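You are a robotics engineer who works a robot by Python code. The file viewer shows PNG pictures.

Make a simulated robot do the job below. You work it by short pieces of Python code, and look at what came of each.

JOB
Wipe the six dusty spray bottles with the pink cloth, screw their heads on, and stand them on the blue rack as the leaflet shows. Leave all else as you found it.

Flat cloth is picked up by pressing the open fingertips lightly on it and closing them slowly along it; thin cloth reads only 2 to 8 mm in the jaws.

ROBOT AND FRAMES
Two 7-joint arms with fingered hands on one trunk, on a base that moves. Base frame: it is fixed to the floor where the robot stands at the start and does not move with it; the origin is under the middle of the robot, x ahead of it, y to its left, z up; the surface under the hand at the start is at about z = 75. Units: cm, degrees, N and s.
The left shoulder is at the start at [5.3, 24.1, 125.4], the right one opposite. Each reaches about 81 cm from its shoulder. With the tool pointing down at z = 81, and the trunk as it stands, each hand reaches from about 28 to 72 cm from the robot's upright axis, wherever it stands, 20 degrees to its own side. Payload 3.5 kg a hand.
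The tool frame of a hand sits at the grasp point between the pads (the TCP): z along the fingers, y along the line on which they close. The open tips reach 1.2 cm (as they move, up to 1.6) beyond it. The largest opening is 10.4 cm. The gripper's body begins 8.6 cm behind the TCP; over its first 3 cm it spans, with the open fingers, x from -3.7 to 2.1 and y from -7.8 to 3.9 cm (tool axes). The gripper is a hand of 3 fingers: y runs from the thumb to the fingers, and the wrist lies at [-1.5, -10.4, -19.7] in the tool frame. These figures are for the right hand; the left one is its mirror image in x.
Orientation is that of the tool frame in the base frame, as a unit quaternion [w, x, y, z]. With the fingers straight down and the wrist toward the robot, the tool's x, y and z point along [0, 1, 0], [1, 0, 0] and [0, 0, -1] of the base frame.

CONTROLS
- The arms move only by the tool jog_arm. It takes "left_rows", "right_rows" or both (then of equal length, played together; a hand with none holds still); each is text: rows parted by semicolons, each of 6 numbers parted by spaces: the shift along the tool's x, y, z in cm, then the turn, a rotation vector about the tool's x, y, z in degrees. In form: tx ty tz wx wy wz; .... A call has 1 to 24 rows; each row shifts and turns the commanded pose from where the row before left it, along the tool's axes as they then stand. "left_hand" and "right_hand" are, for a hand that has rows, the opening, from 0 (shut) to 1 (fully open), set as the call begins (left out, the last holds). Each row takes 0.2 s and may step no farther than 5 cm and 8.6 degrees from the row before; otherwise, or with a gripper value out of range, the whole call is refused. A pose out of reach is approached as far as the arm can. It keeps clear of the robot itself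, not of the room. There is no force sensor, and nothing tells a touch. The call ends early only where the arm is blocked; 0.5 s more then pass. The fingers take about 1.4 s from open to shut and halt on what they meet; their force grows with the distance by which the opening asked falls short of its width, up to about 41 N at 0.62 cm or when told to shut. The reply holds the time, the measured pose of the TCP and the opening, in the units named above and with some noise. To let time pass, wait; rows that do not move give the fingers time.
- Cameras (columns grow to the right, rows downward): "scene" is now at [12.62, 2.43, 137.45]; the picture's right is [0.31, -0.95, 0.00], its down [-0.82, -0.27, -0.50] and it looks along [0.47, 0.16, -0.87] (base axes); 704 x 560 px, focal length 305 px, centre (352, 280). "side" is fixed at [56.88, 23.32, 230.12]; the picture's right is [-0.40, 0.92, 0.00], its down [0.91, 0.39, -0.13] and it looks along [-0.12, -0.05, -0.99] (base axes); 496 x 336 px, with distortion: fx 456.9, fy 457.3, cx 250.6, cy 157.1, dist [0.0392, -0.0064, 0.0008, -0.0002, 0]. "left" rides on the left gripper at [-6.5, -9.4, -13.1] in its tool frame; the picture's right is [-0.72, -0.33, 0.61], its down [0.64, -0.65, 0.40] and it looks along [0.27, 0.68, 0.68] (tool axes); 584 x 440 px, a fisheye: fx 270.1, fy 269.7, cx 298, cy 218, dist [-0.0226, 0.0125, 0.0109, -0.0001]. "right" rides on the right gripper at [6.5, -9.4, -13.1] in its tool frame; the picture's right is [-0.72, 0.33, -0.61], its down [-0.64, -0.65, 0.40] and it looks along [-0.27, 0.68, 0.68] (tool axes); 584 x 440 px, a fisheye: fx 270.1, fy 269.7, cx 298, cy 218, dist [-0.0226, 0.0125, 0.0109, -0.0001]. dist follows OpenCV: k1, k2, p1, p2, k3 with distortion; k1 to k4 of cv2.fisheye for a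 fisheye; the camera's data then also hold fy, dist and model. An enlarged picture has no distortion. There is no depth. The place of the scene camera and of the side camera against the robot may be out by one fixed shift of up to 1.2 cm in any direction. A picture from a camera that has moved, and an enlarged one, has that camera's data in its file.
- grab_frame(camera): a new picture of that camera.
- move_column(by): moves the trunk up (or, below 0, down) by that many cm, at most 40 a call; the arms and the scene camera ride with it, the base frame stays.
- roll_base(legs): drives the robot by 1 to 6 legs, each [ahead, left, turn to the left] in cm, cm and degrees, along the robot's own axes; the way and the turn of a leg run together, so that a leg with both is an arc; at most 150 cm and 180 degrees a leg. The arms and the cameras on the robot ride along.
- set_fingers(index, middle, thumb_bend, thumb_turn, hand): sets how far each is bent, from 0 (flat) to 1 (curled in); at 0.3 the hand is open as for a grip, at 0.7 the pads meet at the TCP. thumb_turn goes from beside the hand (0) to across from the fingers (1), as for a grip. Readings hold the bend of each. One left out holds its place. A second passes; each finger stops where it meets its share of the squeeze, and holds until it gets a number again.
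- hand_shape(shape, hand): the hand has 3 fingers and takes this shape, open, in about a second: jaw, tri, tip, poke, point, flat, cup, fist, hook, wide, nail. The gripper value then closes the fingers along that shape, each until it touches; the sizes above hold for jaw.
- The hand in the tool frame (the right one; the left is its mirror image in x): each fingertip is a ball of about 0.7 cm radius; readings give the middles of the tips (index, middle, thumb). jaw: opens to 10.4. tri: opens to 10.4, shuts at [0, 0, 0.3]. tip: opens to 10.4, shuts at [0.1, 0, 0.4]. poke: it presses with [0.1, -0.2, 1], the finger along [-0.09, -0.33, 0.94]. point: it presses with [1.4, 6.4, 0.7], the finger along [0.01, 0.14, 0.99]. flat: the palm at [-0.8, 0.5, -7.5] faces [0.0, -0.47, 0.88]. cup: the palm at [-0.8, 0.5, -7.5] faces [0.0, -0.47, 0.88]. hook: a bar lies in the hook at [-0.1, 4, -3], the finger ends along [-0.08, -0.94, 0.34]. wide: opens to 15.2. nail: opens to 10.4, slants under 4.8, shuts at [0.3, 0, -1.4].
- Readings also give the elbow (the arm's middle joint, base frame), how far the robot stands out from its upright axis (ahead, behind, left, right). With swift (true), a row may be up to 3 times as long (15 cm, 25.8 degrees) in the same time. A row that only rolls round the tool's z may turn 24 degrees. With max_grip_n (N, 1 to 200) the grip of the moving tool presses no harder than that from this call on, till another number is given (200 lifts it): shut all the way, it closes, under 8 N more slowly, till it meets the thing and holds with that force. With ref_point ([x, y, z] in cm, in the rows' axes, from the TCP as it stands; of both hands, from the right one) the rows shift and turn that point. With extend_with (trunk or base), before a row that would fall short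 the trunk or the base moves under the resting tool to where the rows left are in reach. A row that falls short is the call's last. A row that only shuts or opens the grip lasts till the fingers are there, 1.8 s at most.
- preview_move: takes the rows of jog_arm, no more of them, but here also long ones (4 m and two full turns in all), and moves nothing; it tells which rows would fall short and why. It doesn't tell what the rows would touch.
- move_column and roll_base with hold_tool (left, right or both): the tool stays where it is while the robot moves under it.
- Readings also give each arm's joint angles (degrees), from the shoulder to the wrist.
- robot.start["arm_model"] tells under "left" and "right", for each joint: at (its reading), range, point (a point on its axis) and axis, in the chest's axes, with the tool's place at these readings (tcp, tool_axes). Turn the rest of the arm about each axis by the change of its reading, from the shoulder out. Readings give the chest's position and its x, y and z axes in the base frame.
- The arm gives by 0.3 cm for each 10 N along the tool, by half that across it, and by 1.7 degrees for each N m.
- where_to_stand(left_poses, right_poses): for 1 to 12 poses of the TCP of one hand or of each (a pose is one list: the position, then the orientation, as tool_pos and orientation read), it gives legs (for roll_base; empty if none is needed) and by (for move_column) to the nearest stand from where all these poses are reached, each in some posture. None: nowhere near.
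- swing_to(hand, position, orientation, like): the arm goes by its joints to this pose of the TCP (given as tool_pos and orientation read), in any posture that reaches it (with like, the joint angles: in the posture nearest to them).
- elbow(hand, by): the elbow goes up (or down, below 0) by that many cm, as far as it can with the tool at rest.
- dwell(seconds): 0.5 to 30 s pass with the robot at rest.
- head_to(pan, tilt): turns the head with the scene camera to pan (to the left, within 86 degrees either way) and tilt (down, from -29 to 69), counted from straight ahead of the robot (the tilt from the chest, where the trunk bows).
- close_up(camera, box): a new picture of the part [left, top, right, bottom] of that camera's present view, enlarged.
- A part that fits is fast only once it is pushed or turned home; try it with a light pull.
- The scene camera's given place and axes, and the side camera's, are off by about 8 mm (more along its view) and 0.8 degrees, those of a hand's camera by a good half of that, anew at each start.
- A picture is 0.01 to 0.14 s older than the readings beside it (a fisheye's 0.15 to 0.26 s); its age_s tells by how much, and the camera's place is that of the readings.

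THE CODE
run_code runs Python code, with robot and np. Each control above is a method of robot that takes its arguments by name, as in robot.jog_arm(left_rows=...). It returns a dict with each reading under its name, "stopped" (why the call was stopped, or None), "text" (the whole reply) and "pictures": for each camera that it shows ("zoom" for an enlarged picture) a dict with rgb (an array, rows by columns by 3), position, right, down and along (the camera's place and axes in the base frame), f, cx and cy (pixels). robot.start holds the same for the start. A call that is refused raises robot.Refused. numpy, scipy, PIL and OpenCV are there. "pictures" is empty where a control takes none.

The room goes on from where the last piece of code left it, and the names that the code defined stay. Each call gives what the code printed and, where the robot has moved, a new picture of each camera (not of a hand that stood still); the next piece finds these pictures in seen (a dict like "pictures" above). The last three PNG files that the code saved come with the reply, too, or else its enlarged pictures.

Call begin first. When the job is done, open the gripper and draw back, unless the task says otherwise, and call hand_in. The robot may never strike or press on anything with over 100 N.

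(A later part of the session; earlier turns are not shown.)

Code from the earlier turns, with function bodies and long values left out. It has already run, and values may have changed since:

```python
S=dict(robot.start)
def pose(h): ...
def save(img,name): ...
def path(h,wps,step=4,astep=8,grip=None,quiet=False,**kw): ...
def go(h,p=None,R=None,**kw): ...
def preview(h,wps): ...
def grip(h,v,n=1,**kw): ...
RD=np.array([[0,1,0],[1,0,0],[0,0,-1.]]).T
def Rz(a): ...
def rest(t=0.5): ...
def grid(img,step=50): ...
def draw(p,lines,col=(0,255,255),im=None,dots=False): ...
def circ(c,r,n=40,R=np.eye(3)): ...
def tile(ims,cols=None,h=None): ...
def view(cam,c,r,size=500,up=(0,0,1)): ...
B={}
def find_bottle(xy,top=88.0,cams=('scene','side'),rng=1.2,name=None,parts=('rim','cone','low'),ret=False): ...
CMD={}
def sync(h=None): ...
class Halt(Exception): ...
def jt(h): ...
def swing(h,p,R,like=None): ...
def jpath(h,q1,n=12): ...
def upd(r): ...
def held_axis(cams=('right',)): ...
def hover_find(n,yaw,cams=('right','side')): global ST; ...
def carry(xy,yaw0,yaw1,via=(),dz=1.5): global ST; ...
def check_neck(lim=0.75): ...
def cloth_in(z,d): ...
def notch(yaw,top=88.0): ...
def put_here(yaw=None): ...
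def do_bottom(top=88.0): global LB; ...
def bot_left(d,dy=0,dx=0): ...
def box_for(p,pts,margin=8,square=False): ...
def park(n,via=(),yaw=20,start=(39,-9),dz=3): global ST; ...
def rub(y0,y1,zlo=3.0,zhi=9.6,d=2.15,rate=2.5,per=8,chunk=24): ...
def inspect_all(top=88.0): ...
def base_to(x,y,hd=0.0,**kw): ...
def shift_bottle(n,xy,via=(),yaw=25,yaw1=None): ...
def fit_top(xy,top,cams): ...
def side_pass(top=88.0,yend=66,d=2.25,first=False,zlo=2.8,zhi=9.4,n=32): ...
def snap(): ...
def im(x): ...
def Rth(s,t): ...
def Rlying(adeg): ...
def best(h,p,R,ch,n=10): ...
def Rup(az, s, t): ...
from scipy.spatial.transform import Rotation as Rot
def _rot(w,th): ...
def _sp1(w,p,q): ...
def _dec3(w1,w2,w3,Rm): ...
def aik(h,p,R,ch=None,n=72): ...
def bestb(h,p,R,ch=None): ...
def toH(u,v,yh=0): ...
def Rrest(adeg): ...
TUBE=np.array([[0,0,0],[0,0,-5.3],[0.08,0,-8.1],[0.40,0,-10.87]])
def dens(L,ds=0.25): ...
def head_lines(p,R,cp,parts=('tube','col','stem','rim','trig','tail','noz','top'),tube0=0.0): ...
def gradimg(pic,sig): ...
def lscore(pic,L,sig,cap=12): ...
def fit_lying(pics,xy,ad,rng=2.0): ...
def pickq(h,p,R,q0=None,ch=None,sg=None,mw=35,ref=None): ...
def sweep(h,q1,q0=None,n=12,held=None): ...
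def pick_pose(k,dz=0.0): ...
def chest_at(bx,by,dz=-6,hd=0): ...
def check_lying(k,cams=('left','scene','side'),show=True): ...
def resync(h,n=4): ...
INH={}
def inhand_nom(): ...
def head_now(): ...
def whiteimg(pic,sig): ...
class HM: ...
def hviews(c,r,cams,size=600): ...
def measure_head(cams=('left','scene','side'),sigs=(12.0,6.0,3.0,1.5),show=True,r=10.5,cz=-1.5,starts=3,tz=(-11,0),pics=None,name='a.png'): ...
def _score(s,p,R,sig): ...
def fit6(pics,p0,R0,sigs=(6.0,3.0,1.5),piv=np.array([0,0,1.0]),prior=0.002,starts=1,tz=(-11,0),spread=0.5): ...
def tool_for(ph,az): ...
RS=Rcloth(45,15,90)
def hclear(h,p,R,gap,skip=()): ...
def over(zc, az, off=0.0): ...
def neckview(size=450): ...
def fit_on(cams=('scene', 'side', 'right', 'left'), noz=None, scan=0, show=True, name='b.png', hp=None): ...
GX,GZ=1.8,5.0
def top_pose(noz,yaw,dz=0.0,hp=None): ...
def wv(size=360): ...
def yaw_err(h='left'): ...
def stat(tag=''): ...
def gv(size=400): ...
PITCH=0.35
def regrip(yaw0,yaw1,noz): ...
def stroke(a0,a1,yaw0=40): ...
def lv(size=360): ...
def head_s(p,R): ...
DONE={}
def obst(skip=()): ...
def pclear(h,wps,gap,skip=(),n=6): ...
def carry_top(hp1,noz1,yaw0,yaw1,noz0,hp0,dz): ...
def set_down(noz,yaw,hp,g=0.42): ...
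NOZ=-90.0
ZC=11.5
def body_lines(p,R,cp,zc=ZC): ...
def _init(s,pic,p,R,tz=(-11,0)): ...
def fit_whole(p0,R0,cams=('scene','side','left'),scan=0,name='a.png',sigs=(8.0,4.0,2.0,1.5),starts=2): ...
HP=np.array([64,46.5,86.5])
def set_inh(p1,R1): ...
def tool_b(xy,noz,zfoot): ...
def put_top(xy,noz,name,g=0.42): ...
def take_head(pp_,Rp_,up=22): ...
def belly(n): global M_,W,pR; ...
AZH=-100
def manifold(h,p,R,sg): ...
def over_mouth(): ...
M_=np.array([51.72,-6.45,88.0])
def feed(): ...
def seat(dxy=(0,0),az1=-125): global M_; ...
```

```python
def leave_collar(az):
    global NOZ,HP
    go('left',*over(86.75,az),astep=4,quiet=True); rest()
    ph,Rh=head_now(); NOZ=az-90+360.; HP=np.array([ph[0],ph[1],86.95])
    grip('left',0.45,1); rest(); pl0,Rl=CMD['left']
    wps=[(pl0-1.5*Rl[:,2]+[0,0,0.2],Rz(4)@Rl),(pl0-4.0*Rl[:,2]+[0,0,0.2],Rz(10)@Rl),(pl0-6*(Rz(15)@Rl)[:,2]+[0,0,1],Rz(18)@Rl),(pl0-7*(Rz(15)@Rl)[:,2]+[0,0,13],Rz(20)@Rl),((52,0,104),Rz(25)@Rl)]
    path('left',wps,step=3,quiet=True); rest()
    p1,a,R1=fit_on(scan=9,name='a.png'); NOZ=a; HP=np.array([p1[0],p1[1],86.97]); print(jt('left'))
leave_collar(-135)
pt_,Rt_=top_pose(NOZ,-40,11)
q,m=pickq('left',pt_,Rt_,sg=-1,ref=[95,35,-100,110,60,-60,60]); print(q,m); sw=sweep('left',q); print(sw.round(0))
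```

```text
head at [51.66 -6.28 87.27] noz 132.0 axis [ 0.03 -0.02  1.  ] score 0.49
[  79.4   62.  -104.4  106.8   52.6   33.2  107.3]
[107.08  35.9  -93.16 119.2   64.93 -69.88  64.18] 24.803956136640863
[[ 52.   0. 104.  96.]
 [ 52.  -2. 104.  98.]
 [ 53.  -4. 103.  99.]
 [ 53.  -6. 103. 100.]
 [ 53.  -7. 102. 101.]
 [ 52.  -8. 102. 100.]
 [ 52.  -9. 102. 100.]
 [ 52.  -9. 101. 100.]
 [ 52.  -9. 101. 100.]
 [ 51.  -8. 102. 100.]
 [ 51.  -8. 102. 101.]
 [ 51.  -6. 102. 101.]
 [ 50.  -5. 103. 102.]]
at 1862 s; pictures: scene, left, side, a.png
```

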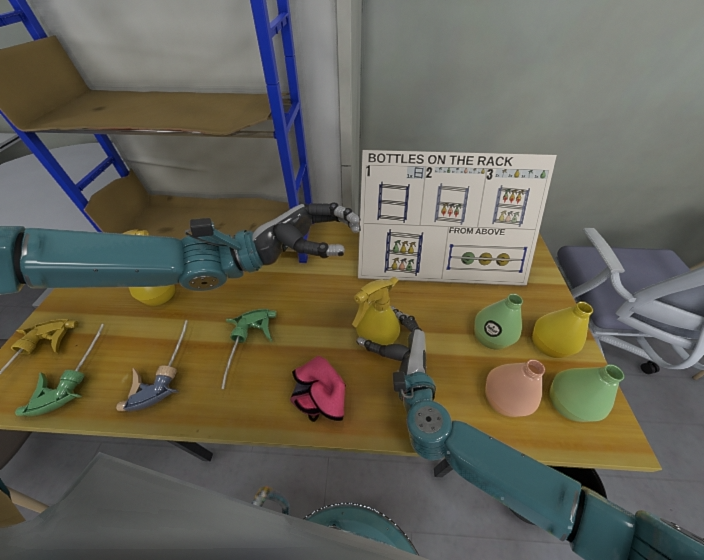

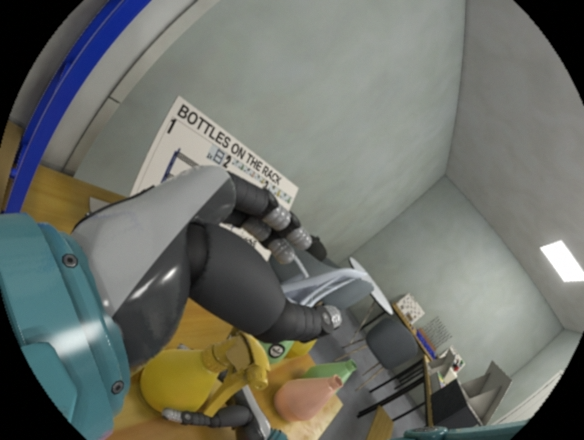

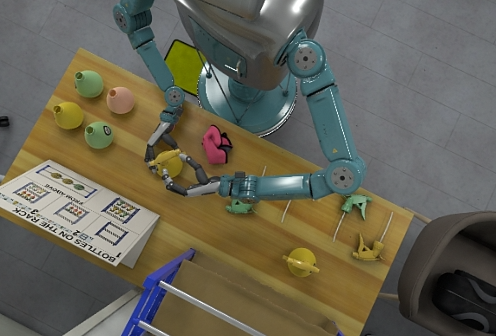

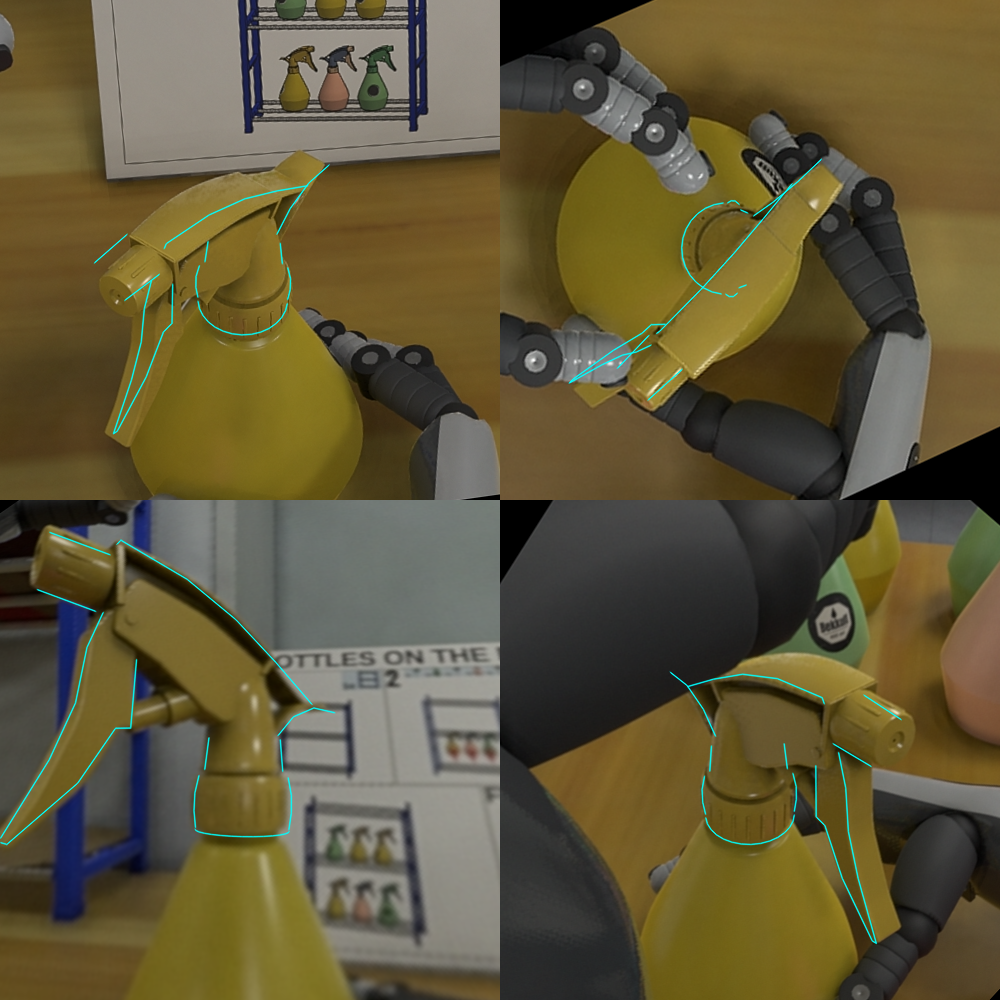

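```python
NOZ=134.0; HP=np.array([51.65,-6.35,86.97]); TURN=35.0
try: swing('left',pt_,Rt_,like=q.tolist())
except robot.Refused as e:
    print('refused',e); path('left',jpath('left',q),quiet=True); print(jt('left'))
Y0=NOZ-90
path('left',[top_pose(NOZ,0,7),top_pose(NOZ,Y0,5)],grip=0.42); print(jt('left'))
def grip_top(yaw):
    go('left',*top_pose(NOZ,yaw,0),step=2,quiet=True); grip('left',0.0,2,max_grip_n=25); rest(); stat('grip')
def half(total=180,steps=(60,120,180)):
    global NOZ,TURN
    a0=0; ims=[]
    for a in steps:
        stroke(a0,a,Y0); a0=a; ims.append(view('right',HP+[0,0,0.3],4,size=300)['rgb'])
        if abs(yaw_err()[2])>0.9: break
    NOZ-=a0; TURN+=a0; HP[2]-=PITCH*a0/360; print('turned',TURN); return ims,Y0-a0
grip_top(Y0); ims,y1=half()
save(tile(ims),'b.png')
```

```text
swing left [104.5  36.  -90.8 119.2  63.7 -71.4  63.6] err [0.02 0.07 0.  ] 0.1 None
left at [50.44 -4.95 97.35] err [0.04 0.11 0.03] ang 0.4 gap 4.34
[ 108.5    6.7 -106.1   96.9   78.6 -105.2  146.5]
grip dp [ 0.04  0.13 -0.03] drot [-0.13 -0.32 -0.26] gap 0.86 [-0.43  1.05  0.99  1.07  0.03 -1.36] | R [51.78 -6.53 79.07] 8.95
60 dp [ 0.05 -0.   -0.03] drot [ 0.07 -0.09  0.31] gap 0.79 [-0.43  1.05  1.    1.05  0.03 -1.36] | R [51.82 -6.5  79.06] 8.9
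120 dp [0.04 0.05 0.05] drot [-0.33 -0.16  0.01] gap 0.81 [-0.43  1.05  1.2   0.99  0.05 -1.39] | R [51.85 -6.55 79.09] 8.89
180 dp [-0.1   0.11 -0.05] drot [-0.17  0.2  -0.16] gap 0.8 [-0.43  1.05  1.2   0.99  0.05 -1.39] | R [51.81 -6.48 79.08] 8.9
turned 215.0
at 1879 s; pictures: scene, left, side, b.png
```

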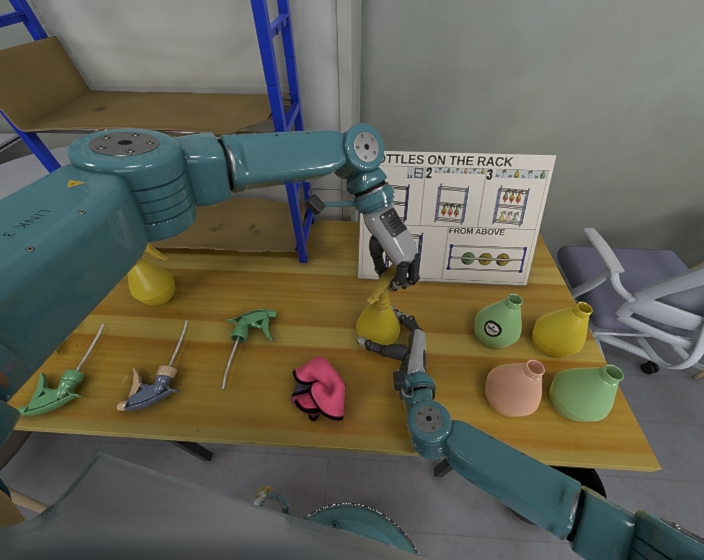

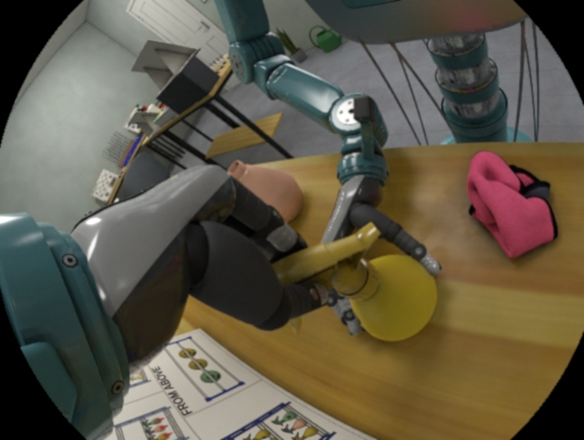

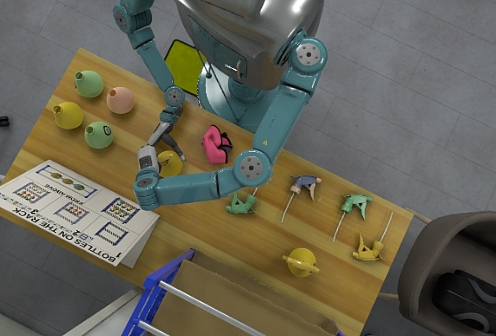

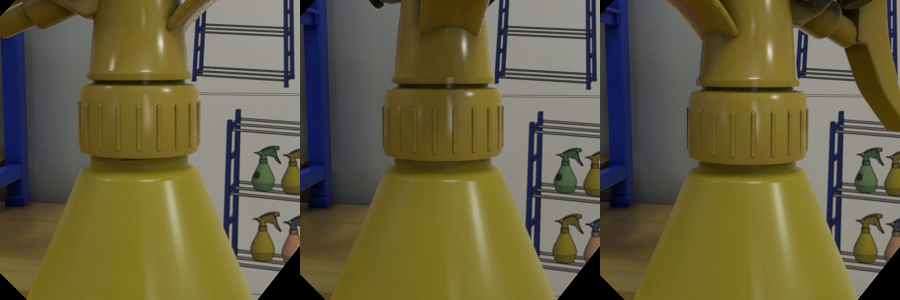

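```python
def next_grip(y1):
    global Y0,NOZ
    Y0=y1+180; regrip(y1,Y0,NOZ)
    p1,a,R1=fit_on(cams=('scene','side','left'),show=False,scan=9)
    if abs(a-NOZ)>12 or np.linalg.norm(p1[:2]-HP[:2])>0.6: raise Halt('head not where expected')
    grip_top(Y0)
def finish(extra=45):
    global NOZ,TURN
    rem=540-TURN; ims=[]; a0=0; n=0
    for a in [rem/2,rem-15]+list(np.arange(rem,rem+extra+1,9)):
        stroke(a0,a,Y0); a0=a
        if a>=rem-15: ims.append(view('right',HP+[0,0,0.3],4,size=300)['rgb'])
        if yaw_err()[2]>0.85: break
    print('hand turned to',TURN+a0); NOZ-=rem; TURN=540
    save(tile(ims),'b.png'); return Y0-a0
next_grip(y1); ims,y1=half(steps=(65,130,190))
next_grip(y1); y1=finish()
```

```text
head at [51.76 -6.26 86.68] noz -42.3 axis [-0.01 -0.01  1.  ] score 0.41
grip dp [ 0.02  0.17 -0.08] drot [-0.2  -0.17 -0.41] gap 1.2 [-0.62  1.21  1.04  1.19 -0.13 -1.22] | R [51.75 -6.45 79.1 ] 8.92
65 dp [ 0.14  0.06 -0.06] drot [0.19 0.13 0.13] gap 1.16 [-0.62  1.21  1.04  1.19 -0.07 -1.25] | R [51.75 -6.4  79.18] 8.92
130 dp [-0.04  0.03 -0.15] drot [-0.35  0.1   0.13] gap 1.14 [-0.27  1.22  1.22  1.02 -0.15 -1.21] | R [51.83 -6.43 79.09] 8.92
190 dp [-0.05 -0.09 -0.18] drot [-0.3   0.42  0.21] gap 1.12 [-0.79  1.12  0.99  1.2   0.   -1.27] | R [51.77 -6.44 79.04] 8.92
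turned 405.0
head at [51.85 -6.41 86.17] noz -236.6 axis [ 0.01 -0.01  1.  ] score 0.41
grip dp [ 0.23  0.07 -0.11] drot [-0.1   0.05  0.05] gap 0.71 [-0.52  1.04  1.    1.09 -0.16 -1.29] | R [51.73 -6.4  79.07] 9.0
67.5 dp [ 0.27  0.02 -0.26] drot [-0.3  -0.16  0.06] gap 0.7 [-0.77  1.05  1.    1.09 -0.16 -1.29] | R [51.75 -6.39 79.08] 8.98
120.0 dp [ 0.11  0.13 -0.1 ] drot [-0.12  0.23 -0.22] gap 0.68 [-0.55  1.02  1.03  0.95 -0.27 -1.31] | R [51.75 -6.4  79.05] 8.94
135.0 dp [ 0.15  0.17 -0.28] drot [-0.23  0.02  0.22] gap 0.66 [-0.55  1.02  1.14  0.87 -0.27 -1.31] | R [51.76 -6.47 79.05] 8.94
144.0 dp [ 0.17  0.01 -0.03] drot [-0.25 -0.07  0.55] gap 0.67 [-0.79  1.16  1.14  0.87 -0.23 -1.43] | R [51.79 -6.54 79.08] 9.03
153.0 dp [ 0.08  0.04 -0.12] drot [-0.09 -0.33  0.76] gap 0.67 [-1.08  1.11  1.1   0.7  -0.37 -1.44] | R [51.6  -6.53 79.12] 9.0
162.0 dp [ 0.12  0.15 -0.07] drot [0.25 0.03 0.55] gap 0.72 [-0.43  1.14  1.09  0.72 -0.17 -1.37] | R [51.7  -6.56 79.08] 9.07
171.0 dp [ 0.11  0.17 -0.03] drot [ 0.36 -0.03  0.84] gap 0.72 [-0.34  1.28  1.12  0.53 -0.32 -1.41] | R [51.67 -6.59 79.11] 9.03
180.0 dp [0.22 0.08 0.  ] drot [-0.05 -0.1   1.08] gap 0.67 [-0.47  1.31  1.02  0.3  -0.81 -1.37] | R [51.66 -6.61 79.13] 9.01
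hand turned to 585.0
at 1925 s; pictures: scene, left, side
```

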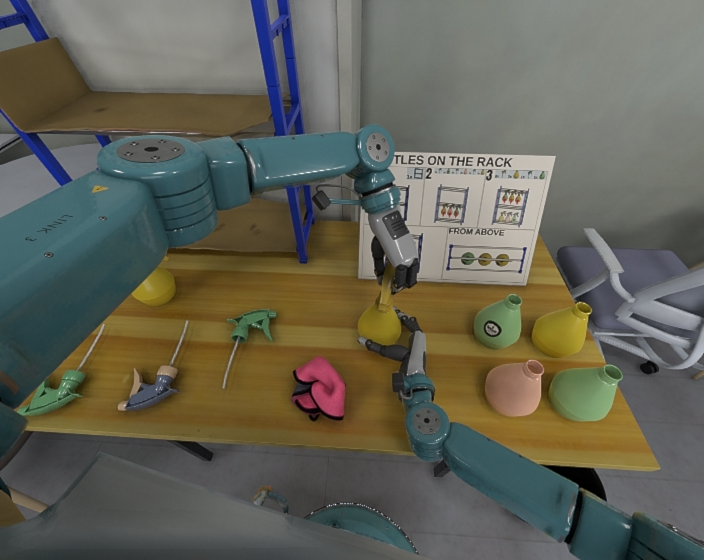

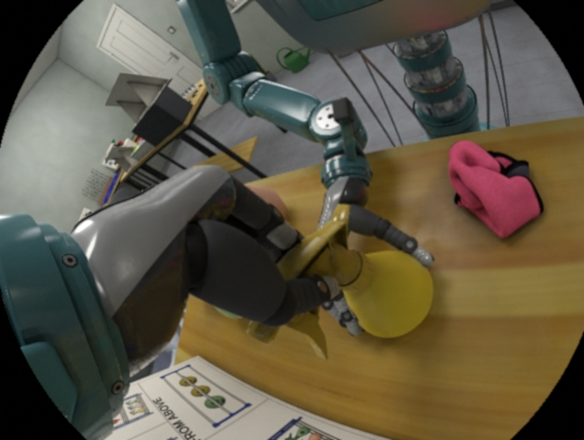

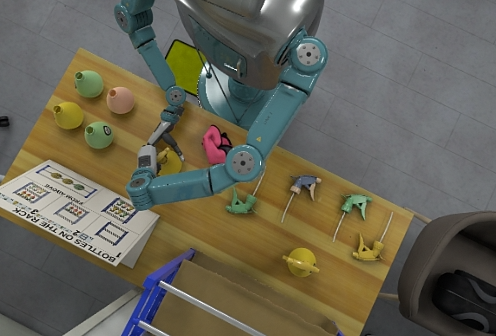

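```python
def let_go(name):
    global HP,NOZ
    grip('left',0.7,1); rest()
    pl,Rl=CMD['left']; go('left',pl+[0,0,5.5],Rl,step=2,quiet=True); rest()
    g_=view('right',HP*[1,1,0]+[0,0,87.2],2.8,size=560)['rgb']
    grip('right',1.0,1); rest()
    pr=CMD['right'][0]; path('right',[(pr+[-0.6,-0.4,4],RS),(pr+[-5.7,-3.2,7],RS)],step=2,quiet=True)
    NOZ=(NOZ+180)%360-180
    go('left',*top_pose(NOZ,NOZ-90,7),grip=0.42,quiet=True); rest()
    p1,R1,a=fit_whole(np.array([*HP[:2],86.5]),Rz(NOZ),cams=('scene','right','left'),scan=15,name='a.png')
    HP=np.array([*(p1-3*R1[:,2])[:2],86.5]); NOZ=a; B[name]=HP.copy(); DONE[name]=a; save(g_,'b.png')
let_go('Y2')
```

```text
collar [51.58 -6.24 86.73] foot [51.68 -6.17 75.23] noz -10.3 tilt [-0.52 -0.32] score 0.54
at 1937 s; pictures: scene, right, left, side, a.png, b.png
```

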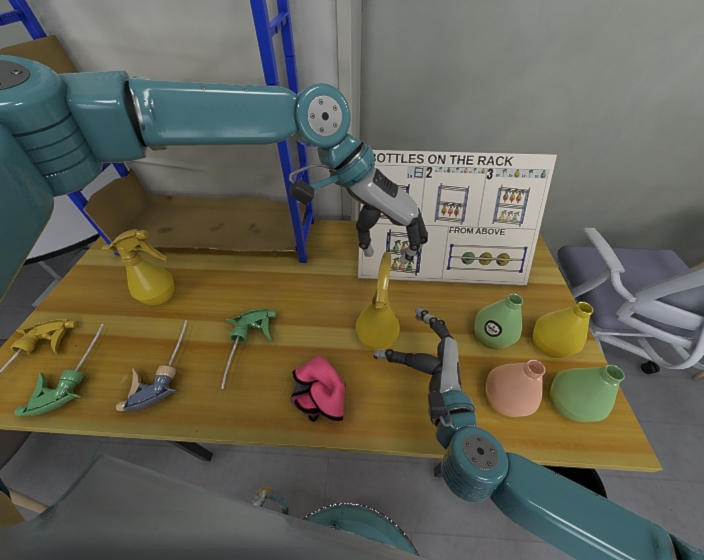

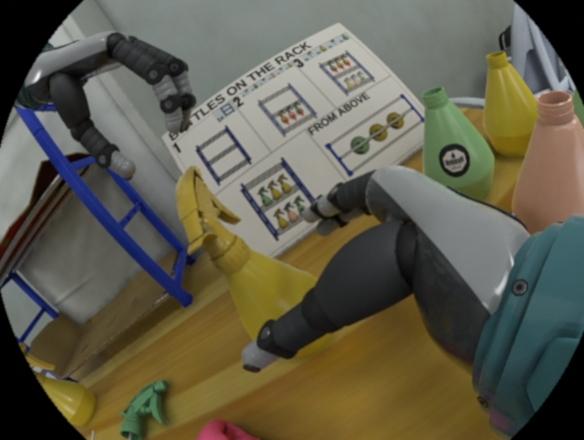

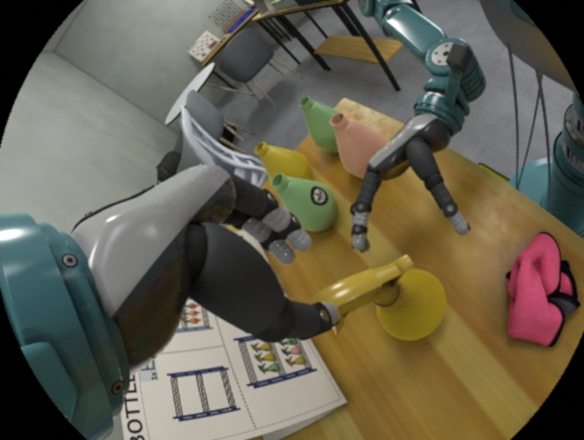

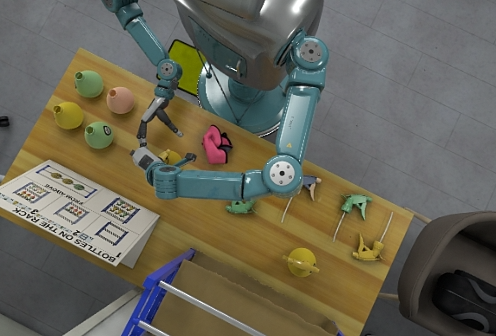

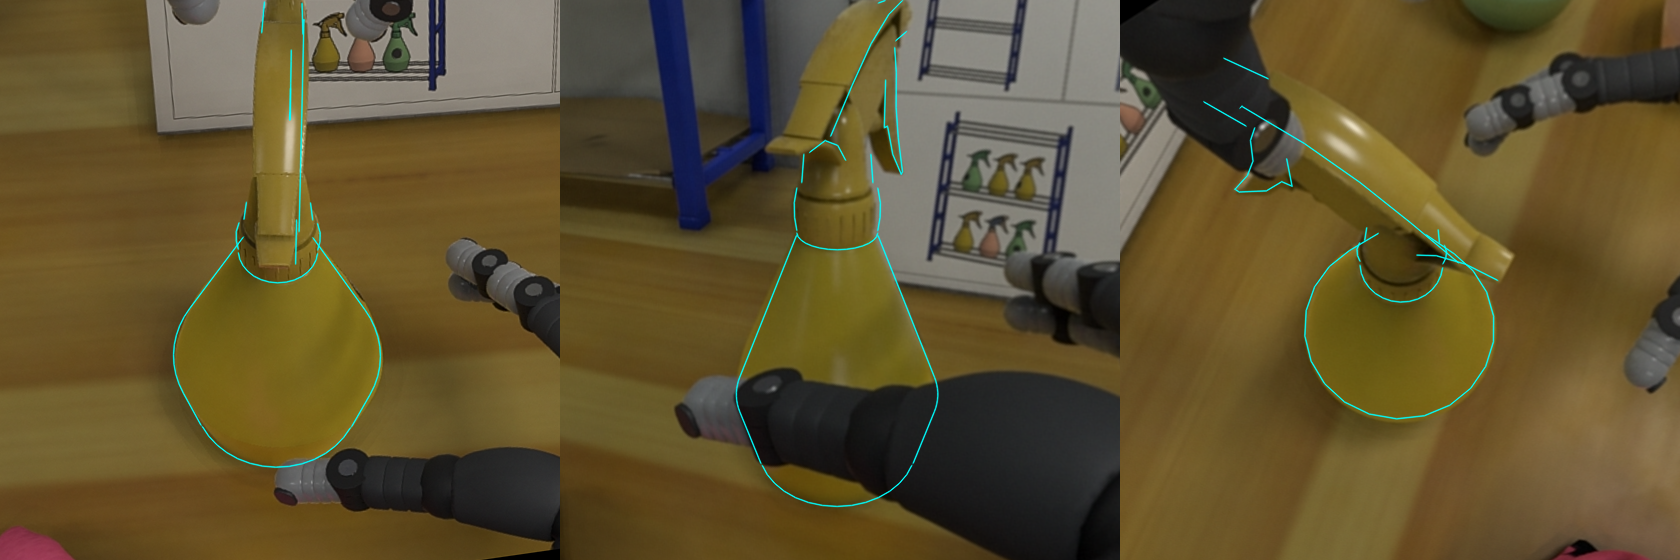

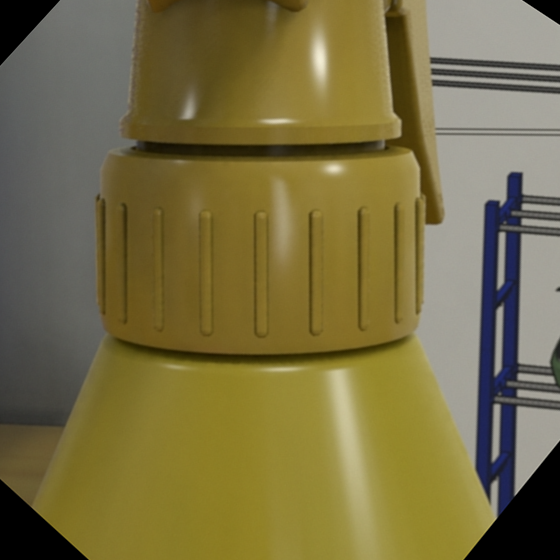

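```python
def turn_and_lift():
    global HP,NOZ
    y=NOZ-90
    go('left',*top_pose(NOZ,y,4),quiet=True); grip_top(y)
    go('left',*top_pose(NOZ,y,1.2),step=1,quiet=True)
    hp1=np.array([53.5,-3,86.5]); n1=NOZ-(y+153)
    carry_top(hp1,n1,y,-153,NOZ,HP,1.2); HP=hp1; NOZ=n1
    set_down(NOZ,-153,HP); regrip(-153,27,NOZ)
    p1,R1,a=fit_whole(HP.copy(),Rz(NOZ),cams=('scene','right','left'),scan=15,name=None)
    if np.linalg.norm(p1[:2]-HP[:2])>1.3 or np.abs(R1[:2,2]).max()>0.06: raise Halt('bottle off')
    HP=np.array([*(p1-3*R1[:,2])[:2],86.5]); NOZ=a; y=NOZ+90
    go('left',*top_pose(NOZ,y,4.5),quiet=True); grip_top(y)
    go('left',*top_pose(NOZ,y,1.5),step=1,quiet=True); go('left',*top_pose(NOZ,y,6),step=2,quiet=True)
    return y
def right_wait():
    go('right',(47,-11,97),RS,quiet=True)
    q,m=pickq('right',(46,-28,100),Rz(30)@RD,sg=-1,ref=[68,70,-60,110,78,-55,10])
    swing('right',(46,-28,100),Rz(30)@RD,like=q.tolist()); grip('right',0.42,1)
y=turn_and_lift()
hp1=np.array([52,25,86.5]); carry_top(hp1,-90,y,0,NOZ,HP,6.0); HP=hp1; NOZ=-90.0; rest(); stat('carry'); print(jt('left'))
right_wait()
base_to(3,22,-15); sync('left'); sync('right')
wps=[top_pose(-90,0,6,np.array([52,57,86.5])),top_pose(-90,0,6,np.array([58,63,86.5])),top_pose(-90,0,6,np.array([65,63,86.5])),top_pose(-90,0,3,np.array([65,63,86.5]))]
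print(pose('left')[0],preview('left',wps))
```

```text
grip dp [ 0.11  0.05 -0.35] drot [-0.11  0.01 -0.06] gap 0.97 [-0.28  1.22  1.16  1.01  0.01 -1.28] | R [45.92 -9.73 86.06] 9.73
collar [53.41 -3.19 86.63] foot [53.66 -3.32 75.13] noz -59.7 tilt [-1.21  0.62] score 0.59
grip dp [ 0.03  0.11 -0.19] drot [-0.06 -0.1  -0.26] gap 0.74 [-0.85  1.02  1.12  1.12 -0.01 -1.39] | R [46.01 -9.69 85.86] 9.75
carry dp [ 0.16  0.15 -0.26] drot [0. 0. 0.] gap 0.76 [-0.27  1.28  1.    0.83 -0.54 -1.23] | R [46.01 -9.69 85.86] 9.75
[ 128.    82.6 -125.5  138.1   52.1  -72.3   77.1]
swing right [ 76.3  53.7 -61.8 115.2  74.6 -68.7  13.2] err [0.04 0.03 0.07] 0.2 None
base [2.63, 21.78, -14.7] None
[52.04 43.98 97.58] every row is in reach
left fingertips at the last pose, as now bent (base frame): [[66.0, 60.5, 94.5], [65.9, 62.2, 94.5], [63.5, 61.0, 94.6]]
at 1980 s; pictures: scene, right, left, side, 2878_zoom.png, 2880_zoom.png, 2882_zoom.png
```

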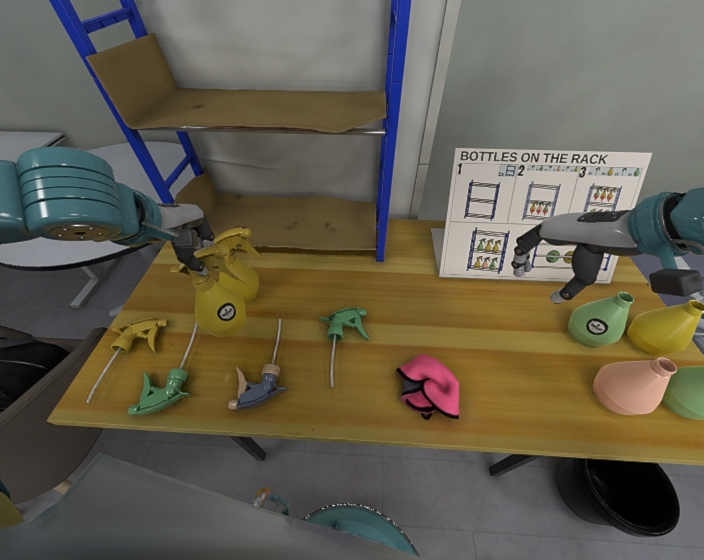

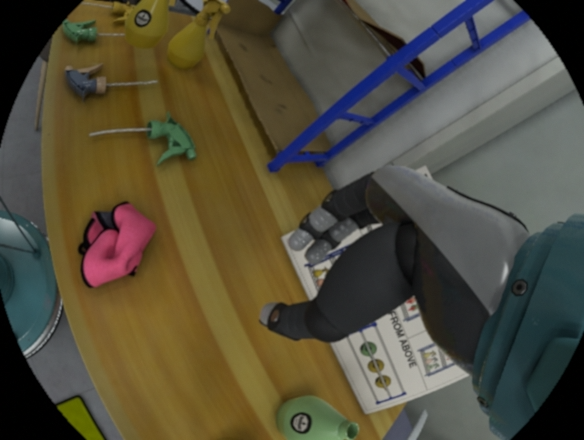

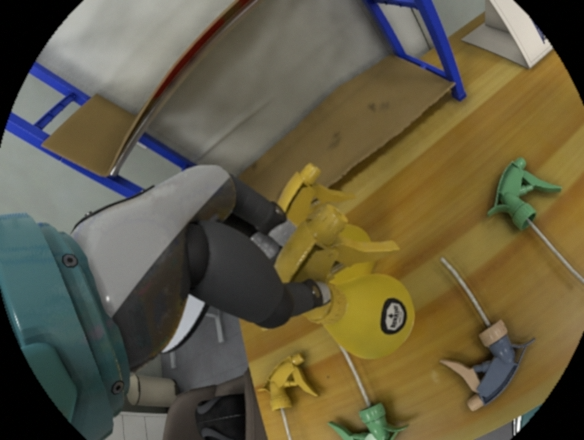

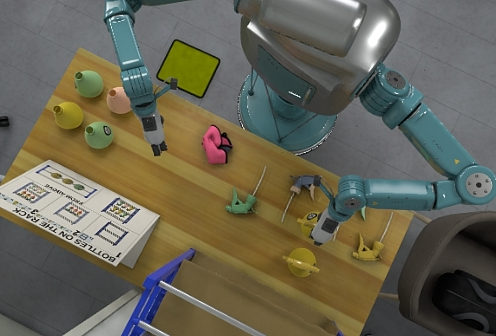

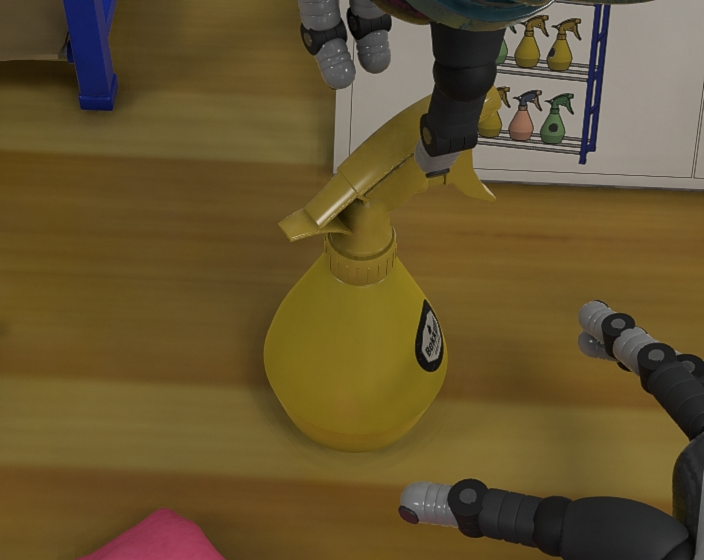

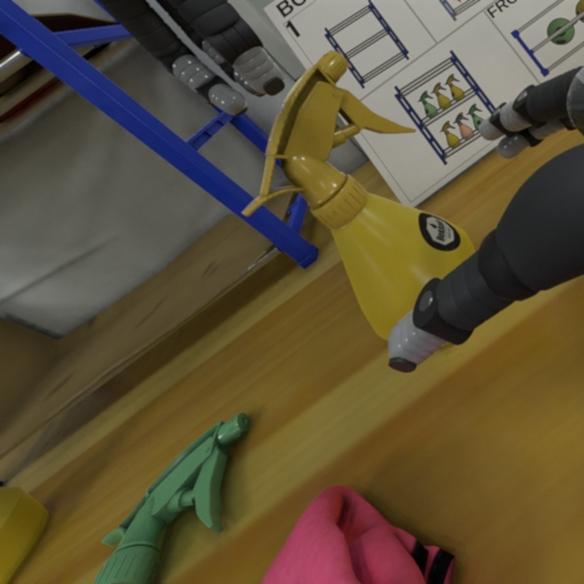

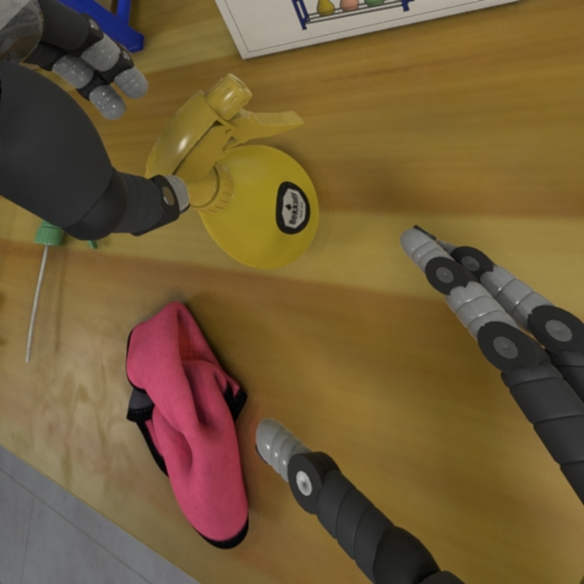

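```python
def put_top(xy,noz,name,g=0.42):
    go('left',*tool_b(xy,noz,76.2),step=2,astep=3,quiet=True); go('left',*tool_b(xy,noz,75.15),step=0.35,quiet=True); rest()
    print('down',pose('left')[0]-CMD['left'][0])
    grip('left',0.17,1); grip('left',g,1); rest()
    pl,Rl=CMD['left']; go('left',pl+[0,0,6],Rl,step=2,quiet=True); rest()
    p1,R1,a=fit_whole(np.array([*xy,86.6]),Rz(noz),scan=12); B[name]=np.array([*(p1-ZC/2*R1[:,2])[:2],88.]); DONE[name]=a
def hang_and_put(xy,name):
    rest(1.0); pl,Rl=pose('left'); p1,R1,a=fit_whole(pl+[0,GX,-GZ-0.1],Rz(-90),scan=12,name='b.png')
    if np.abs(R1[:2,2]).max()>0.15: raise Halt('hangs askew')
    set_inh(p1,R1); put_top(xy,-90,name)
path('left',wps,step=3,quiet=True)
hang_and_put((65,63),'Y2')
```

```text
collar [64.01 62.39 90.13] foot [63.81 62.55 78.64] noz -70.2 tilt [ 1.01 -0.79] score 0.47
down [ 0.02 -0.2   0.35]
collar [65.1  62.38 86.69] foot [65.18 62.38 75.19] noz -108.5 tilt [-0.4  0. ] score 0.58
at 1993 s; pictures: scene, left, side, b.png, a.png
```

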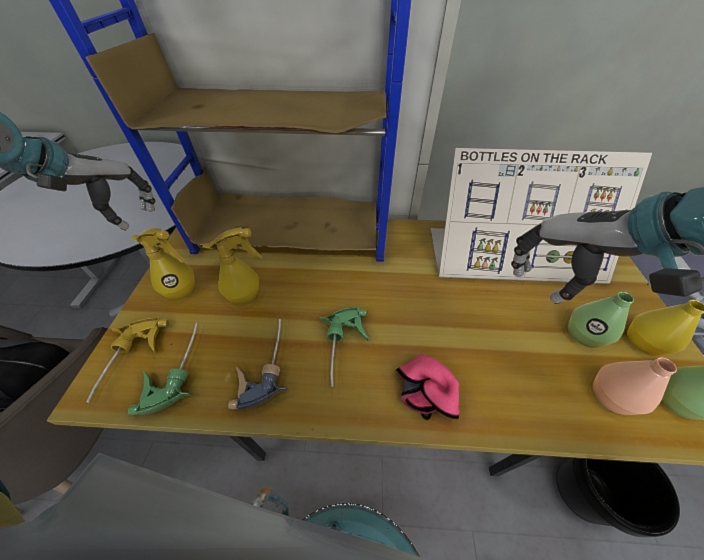

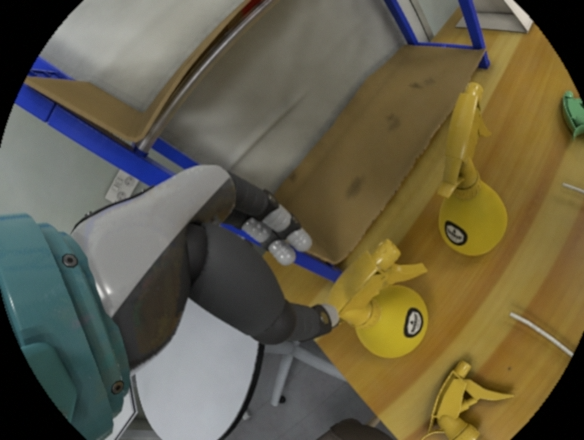

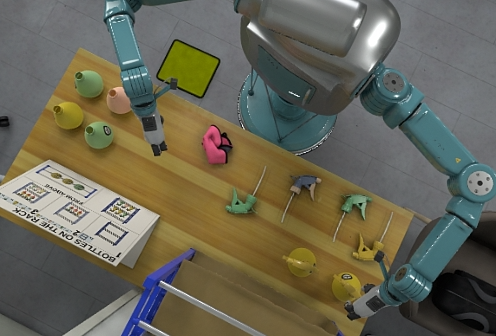

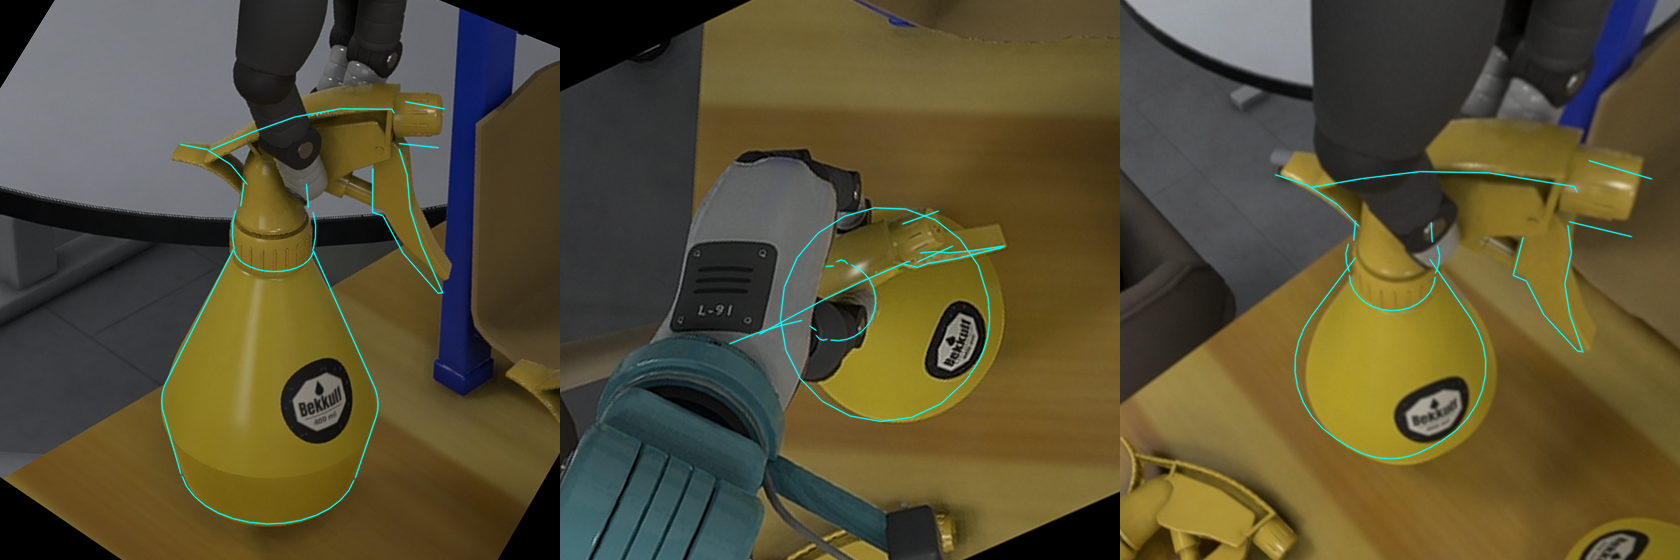

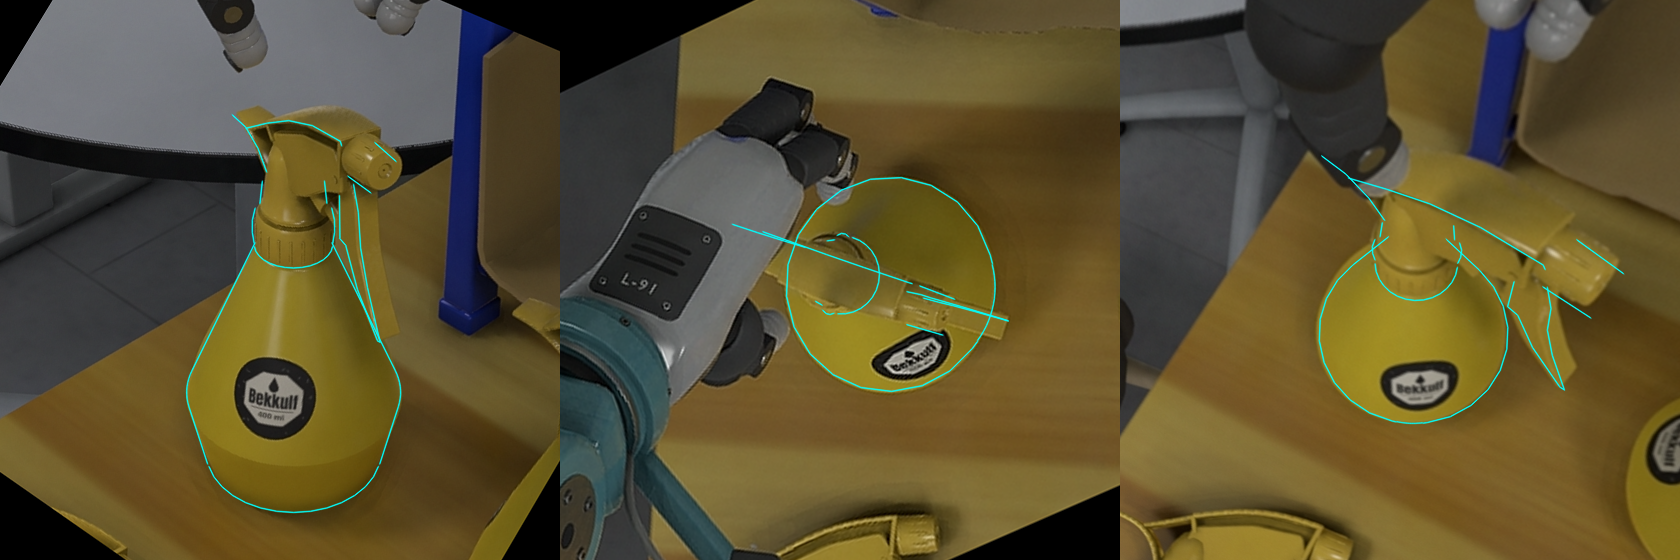

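```python
pp_,Rp_=pick_pose('g2'); print(jt('left'),S['left_elbow'])
for b_ in ((2.6,21.8,-6,-14.7),(3,10,-6,-15),(3,1.5,-6,-15),(-6,22,-6,-15),(-6,22,-6,0)):
    print(b_,bestb('left',pp_,Rp_,chest_at(*b_)),bestb('left',pp_+[0,0,22],Rp_,chest_at(*b_)))
wps=[((56,58,101),Rz(-40)@RD),(pp_+[3,0,24],Rp_),(pp_+[0,0,7],Rp_),(pp_,Rp_)]
print(pclear('left',wps,4.8),preview('left',wps))
```

```text
[ 115.2   85.  -113.    85.    97.2  -46.7   -7.5] [28.41, 70.68, 119.38]
(2.6, 21.8, -6, -14.7) {-1: (43, [-22, 57, 12, 100, 95, -68, -88]), 1: (43, [-14, 86, -23, 100, -50, 39, 76])} {-1: (25, [-39, 66, 57, 118, 113, -87, -66]), 1: (25, [-39, 66, 57, 118, -66, 87, 113])}
(3, 10, -6, -15) {-1: (37, [-28, 62, 20, 79, 109, -75, -111]), 1: (37, [63, 90, -109, 79, -26, 52, 47])} {-1: (30, [88, 112, -87, 97, 129, -84, -96]), 1: (33, [70, 113, -76, 97, -43, 78, 77])}
(3, 1.5, -6, -15) {-1: (35, [-15, 72, -1, 52, 126, -79, -131]), 1: (44, [40, 84, -89, 52, -18, 70, 34])} {-1: (24, [68, 109, -77, 75, 138, -90, -115]), 1: (32, [30, 114, -62, 75, -21, 81, 50])}
(-6, 22, -6, -15) {-1: (52, [14, 69, -28, 82, 111, -60, -94]), 1: (61, [49, 77, -78, 82, -48, 49, 76])} {-1: (39, [90, 92, -85, 100, 124, -73, -76]), 1: (43, [22, 97, -24, 100, -47, 67, 97])}
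(-6, 22, -6, 0) {-1: (51, [57, 52, -70, 68, 112, -63, -95]), 1: (56, [66, 53, -85, 68, -57, 58, 81])} {-1: (38, [91, 65, -84, 88, 122, -76, -75]), 1: (41, [100, 65, -95, 88, -53, 73, 102])}
{'Y2': 3.1} every row is in reach
left fingertips at the last pose, as now bent (base frame): [[40.6, 50.8, 76.3], [42.3, 50.7, 76.4], [41.4, 56.6, 76.4]]
at 1993 s; pictures: scene, side
```

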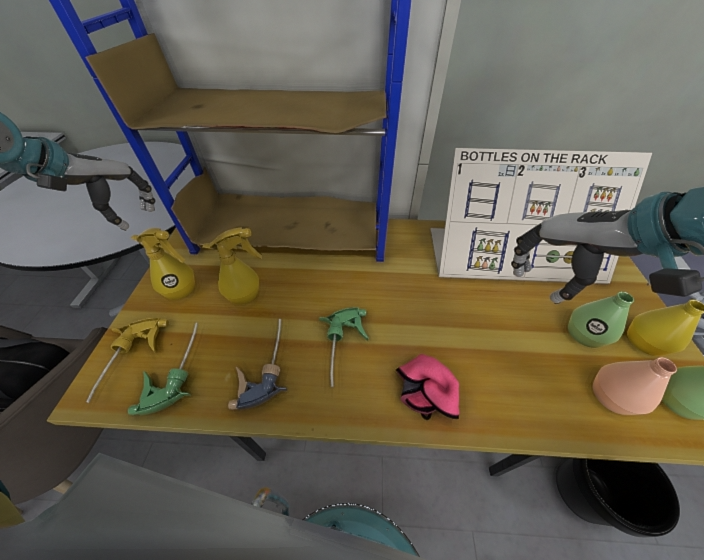

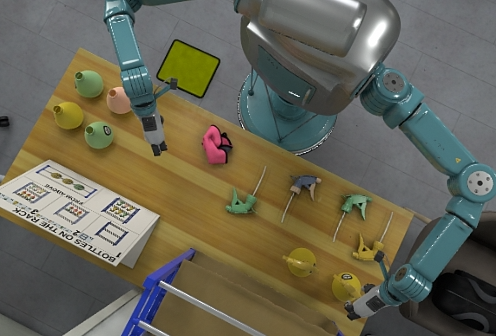

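```python
go('left',(60,60,102),Rz(-30)@RD,quiet=True)
base_to(-5,30,0); sync('left'); sync('right'); print(pose('left')[0],pose('right')[0],jt('left'))
r=robot.elbow(hand='left',by=-8); upd(r); print(jt('left'),S['left_elbow'])
wps=[(pp_+[0,3,24],Rp_),(pp_+[0,0,7],Rp_)]
print(pclear('left',wps+[(pp_,Rp_)],4.8),preview('left',wps+[(pp_,Rp_)]))
path('left',wps,grip=0.46); rest(); print(jt('left'),S['left_elbow'])
check_lying('g2')
```

```text
base [-5.73, 28.96, -0.1] None
[ 39.86  80.3  102.02] [43.21 11.72 99.94] [ 120.1   93.1 -106.    96.3   97.5  -60.2  -13.4]
NOTE: ['left hand out of reach, approached as far as the arm can: row 1']
[ 145.3   94.1 -127.8   96.5   95.8  -63.5  -12.9] [2.63, 83.27, 117.18]
{} every row is in reach
left fingertips at the last pose, as now bent (base frame): [[40.9, 50.9, 76.2], [42.6, 50.8, 76.3], [41.8, 56.8, 76.3]]
left at [41.66 53.96 83.46] err [ 0.26  0.22 -0.04] ang 0.5 gap 4.68
[  96.    53.2 -118.3   87.7  133.2  -45.3  -85.3] [21.03, 75.54, 117.21]
left [42.83 53.64] 177.2 0.46
scene [42.87 53.69] 177.4 0.46
side [42.75 53.69] 177.1 0.44
at 2001 s; pictures: scene, right, left, side, a.png
```

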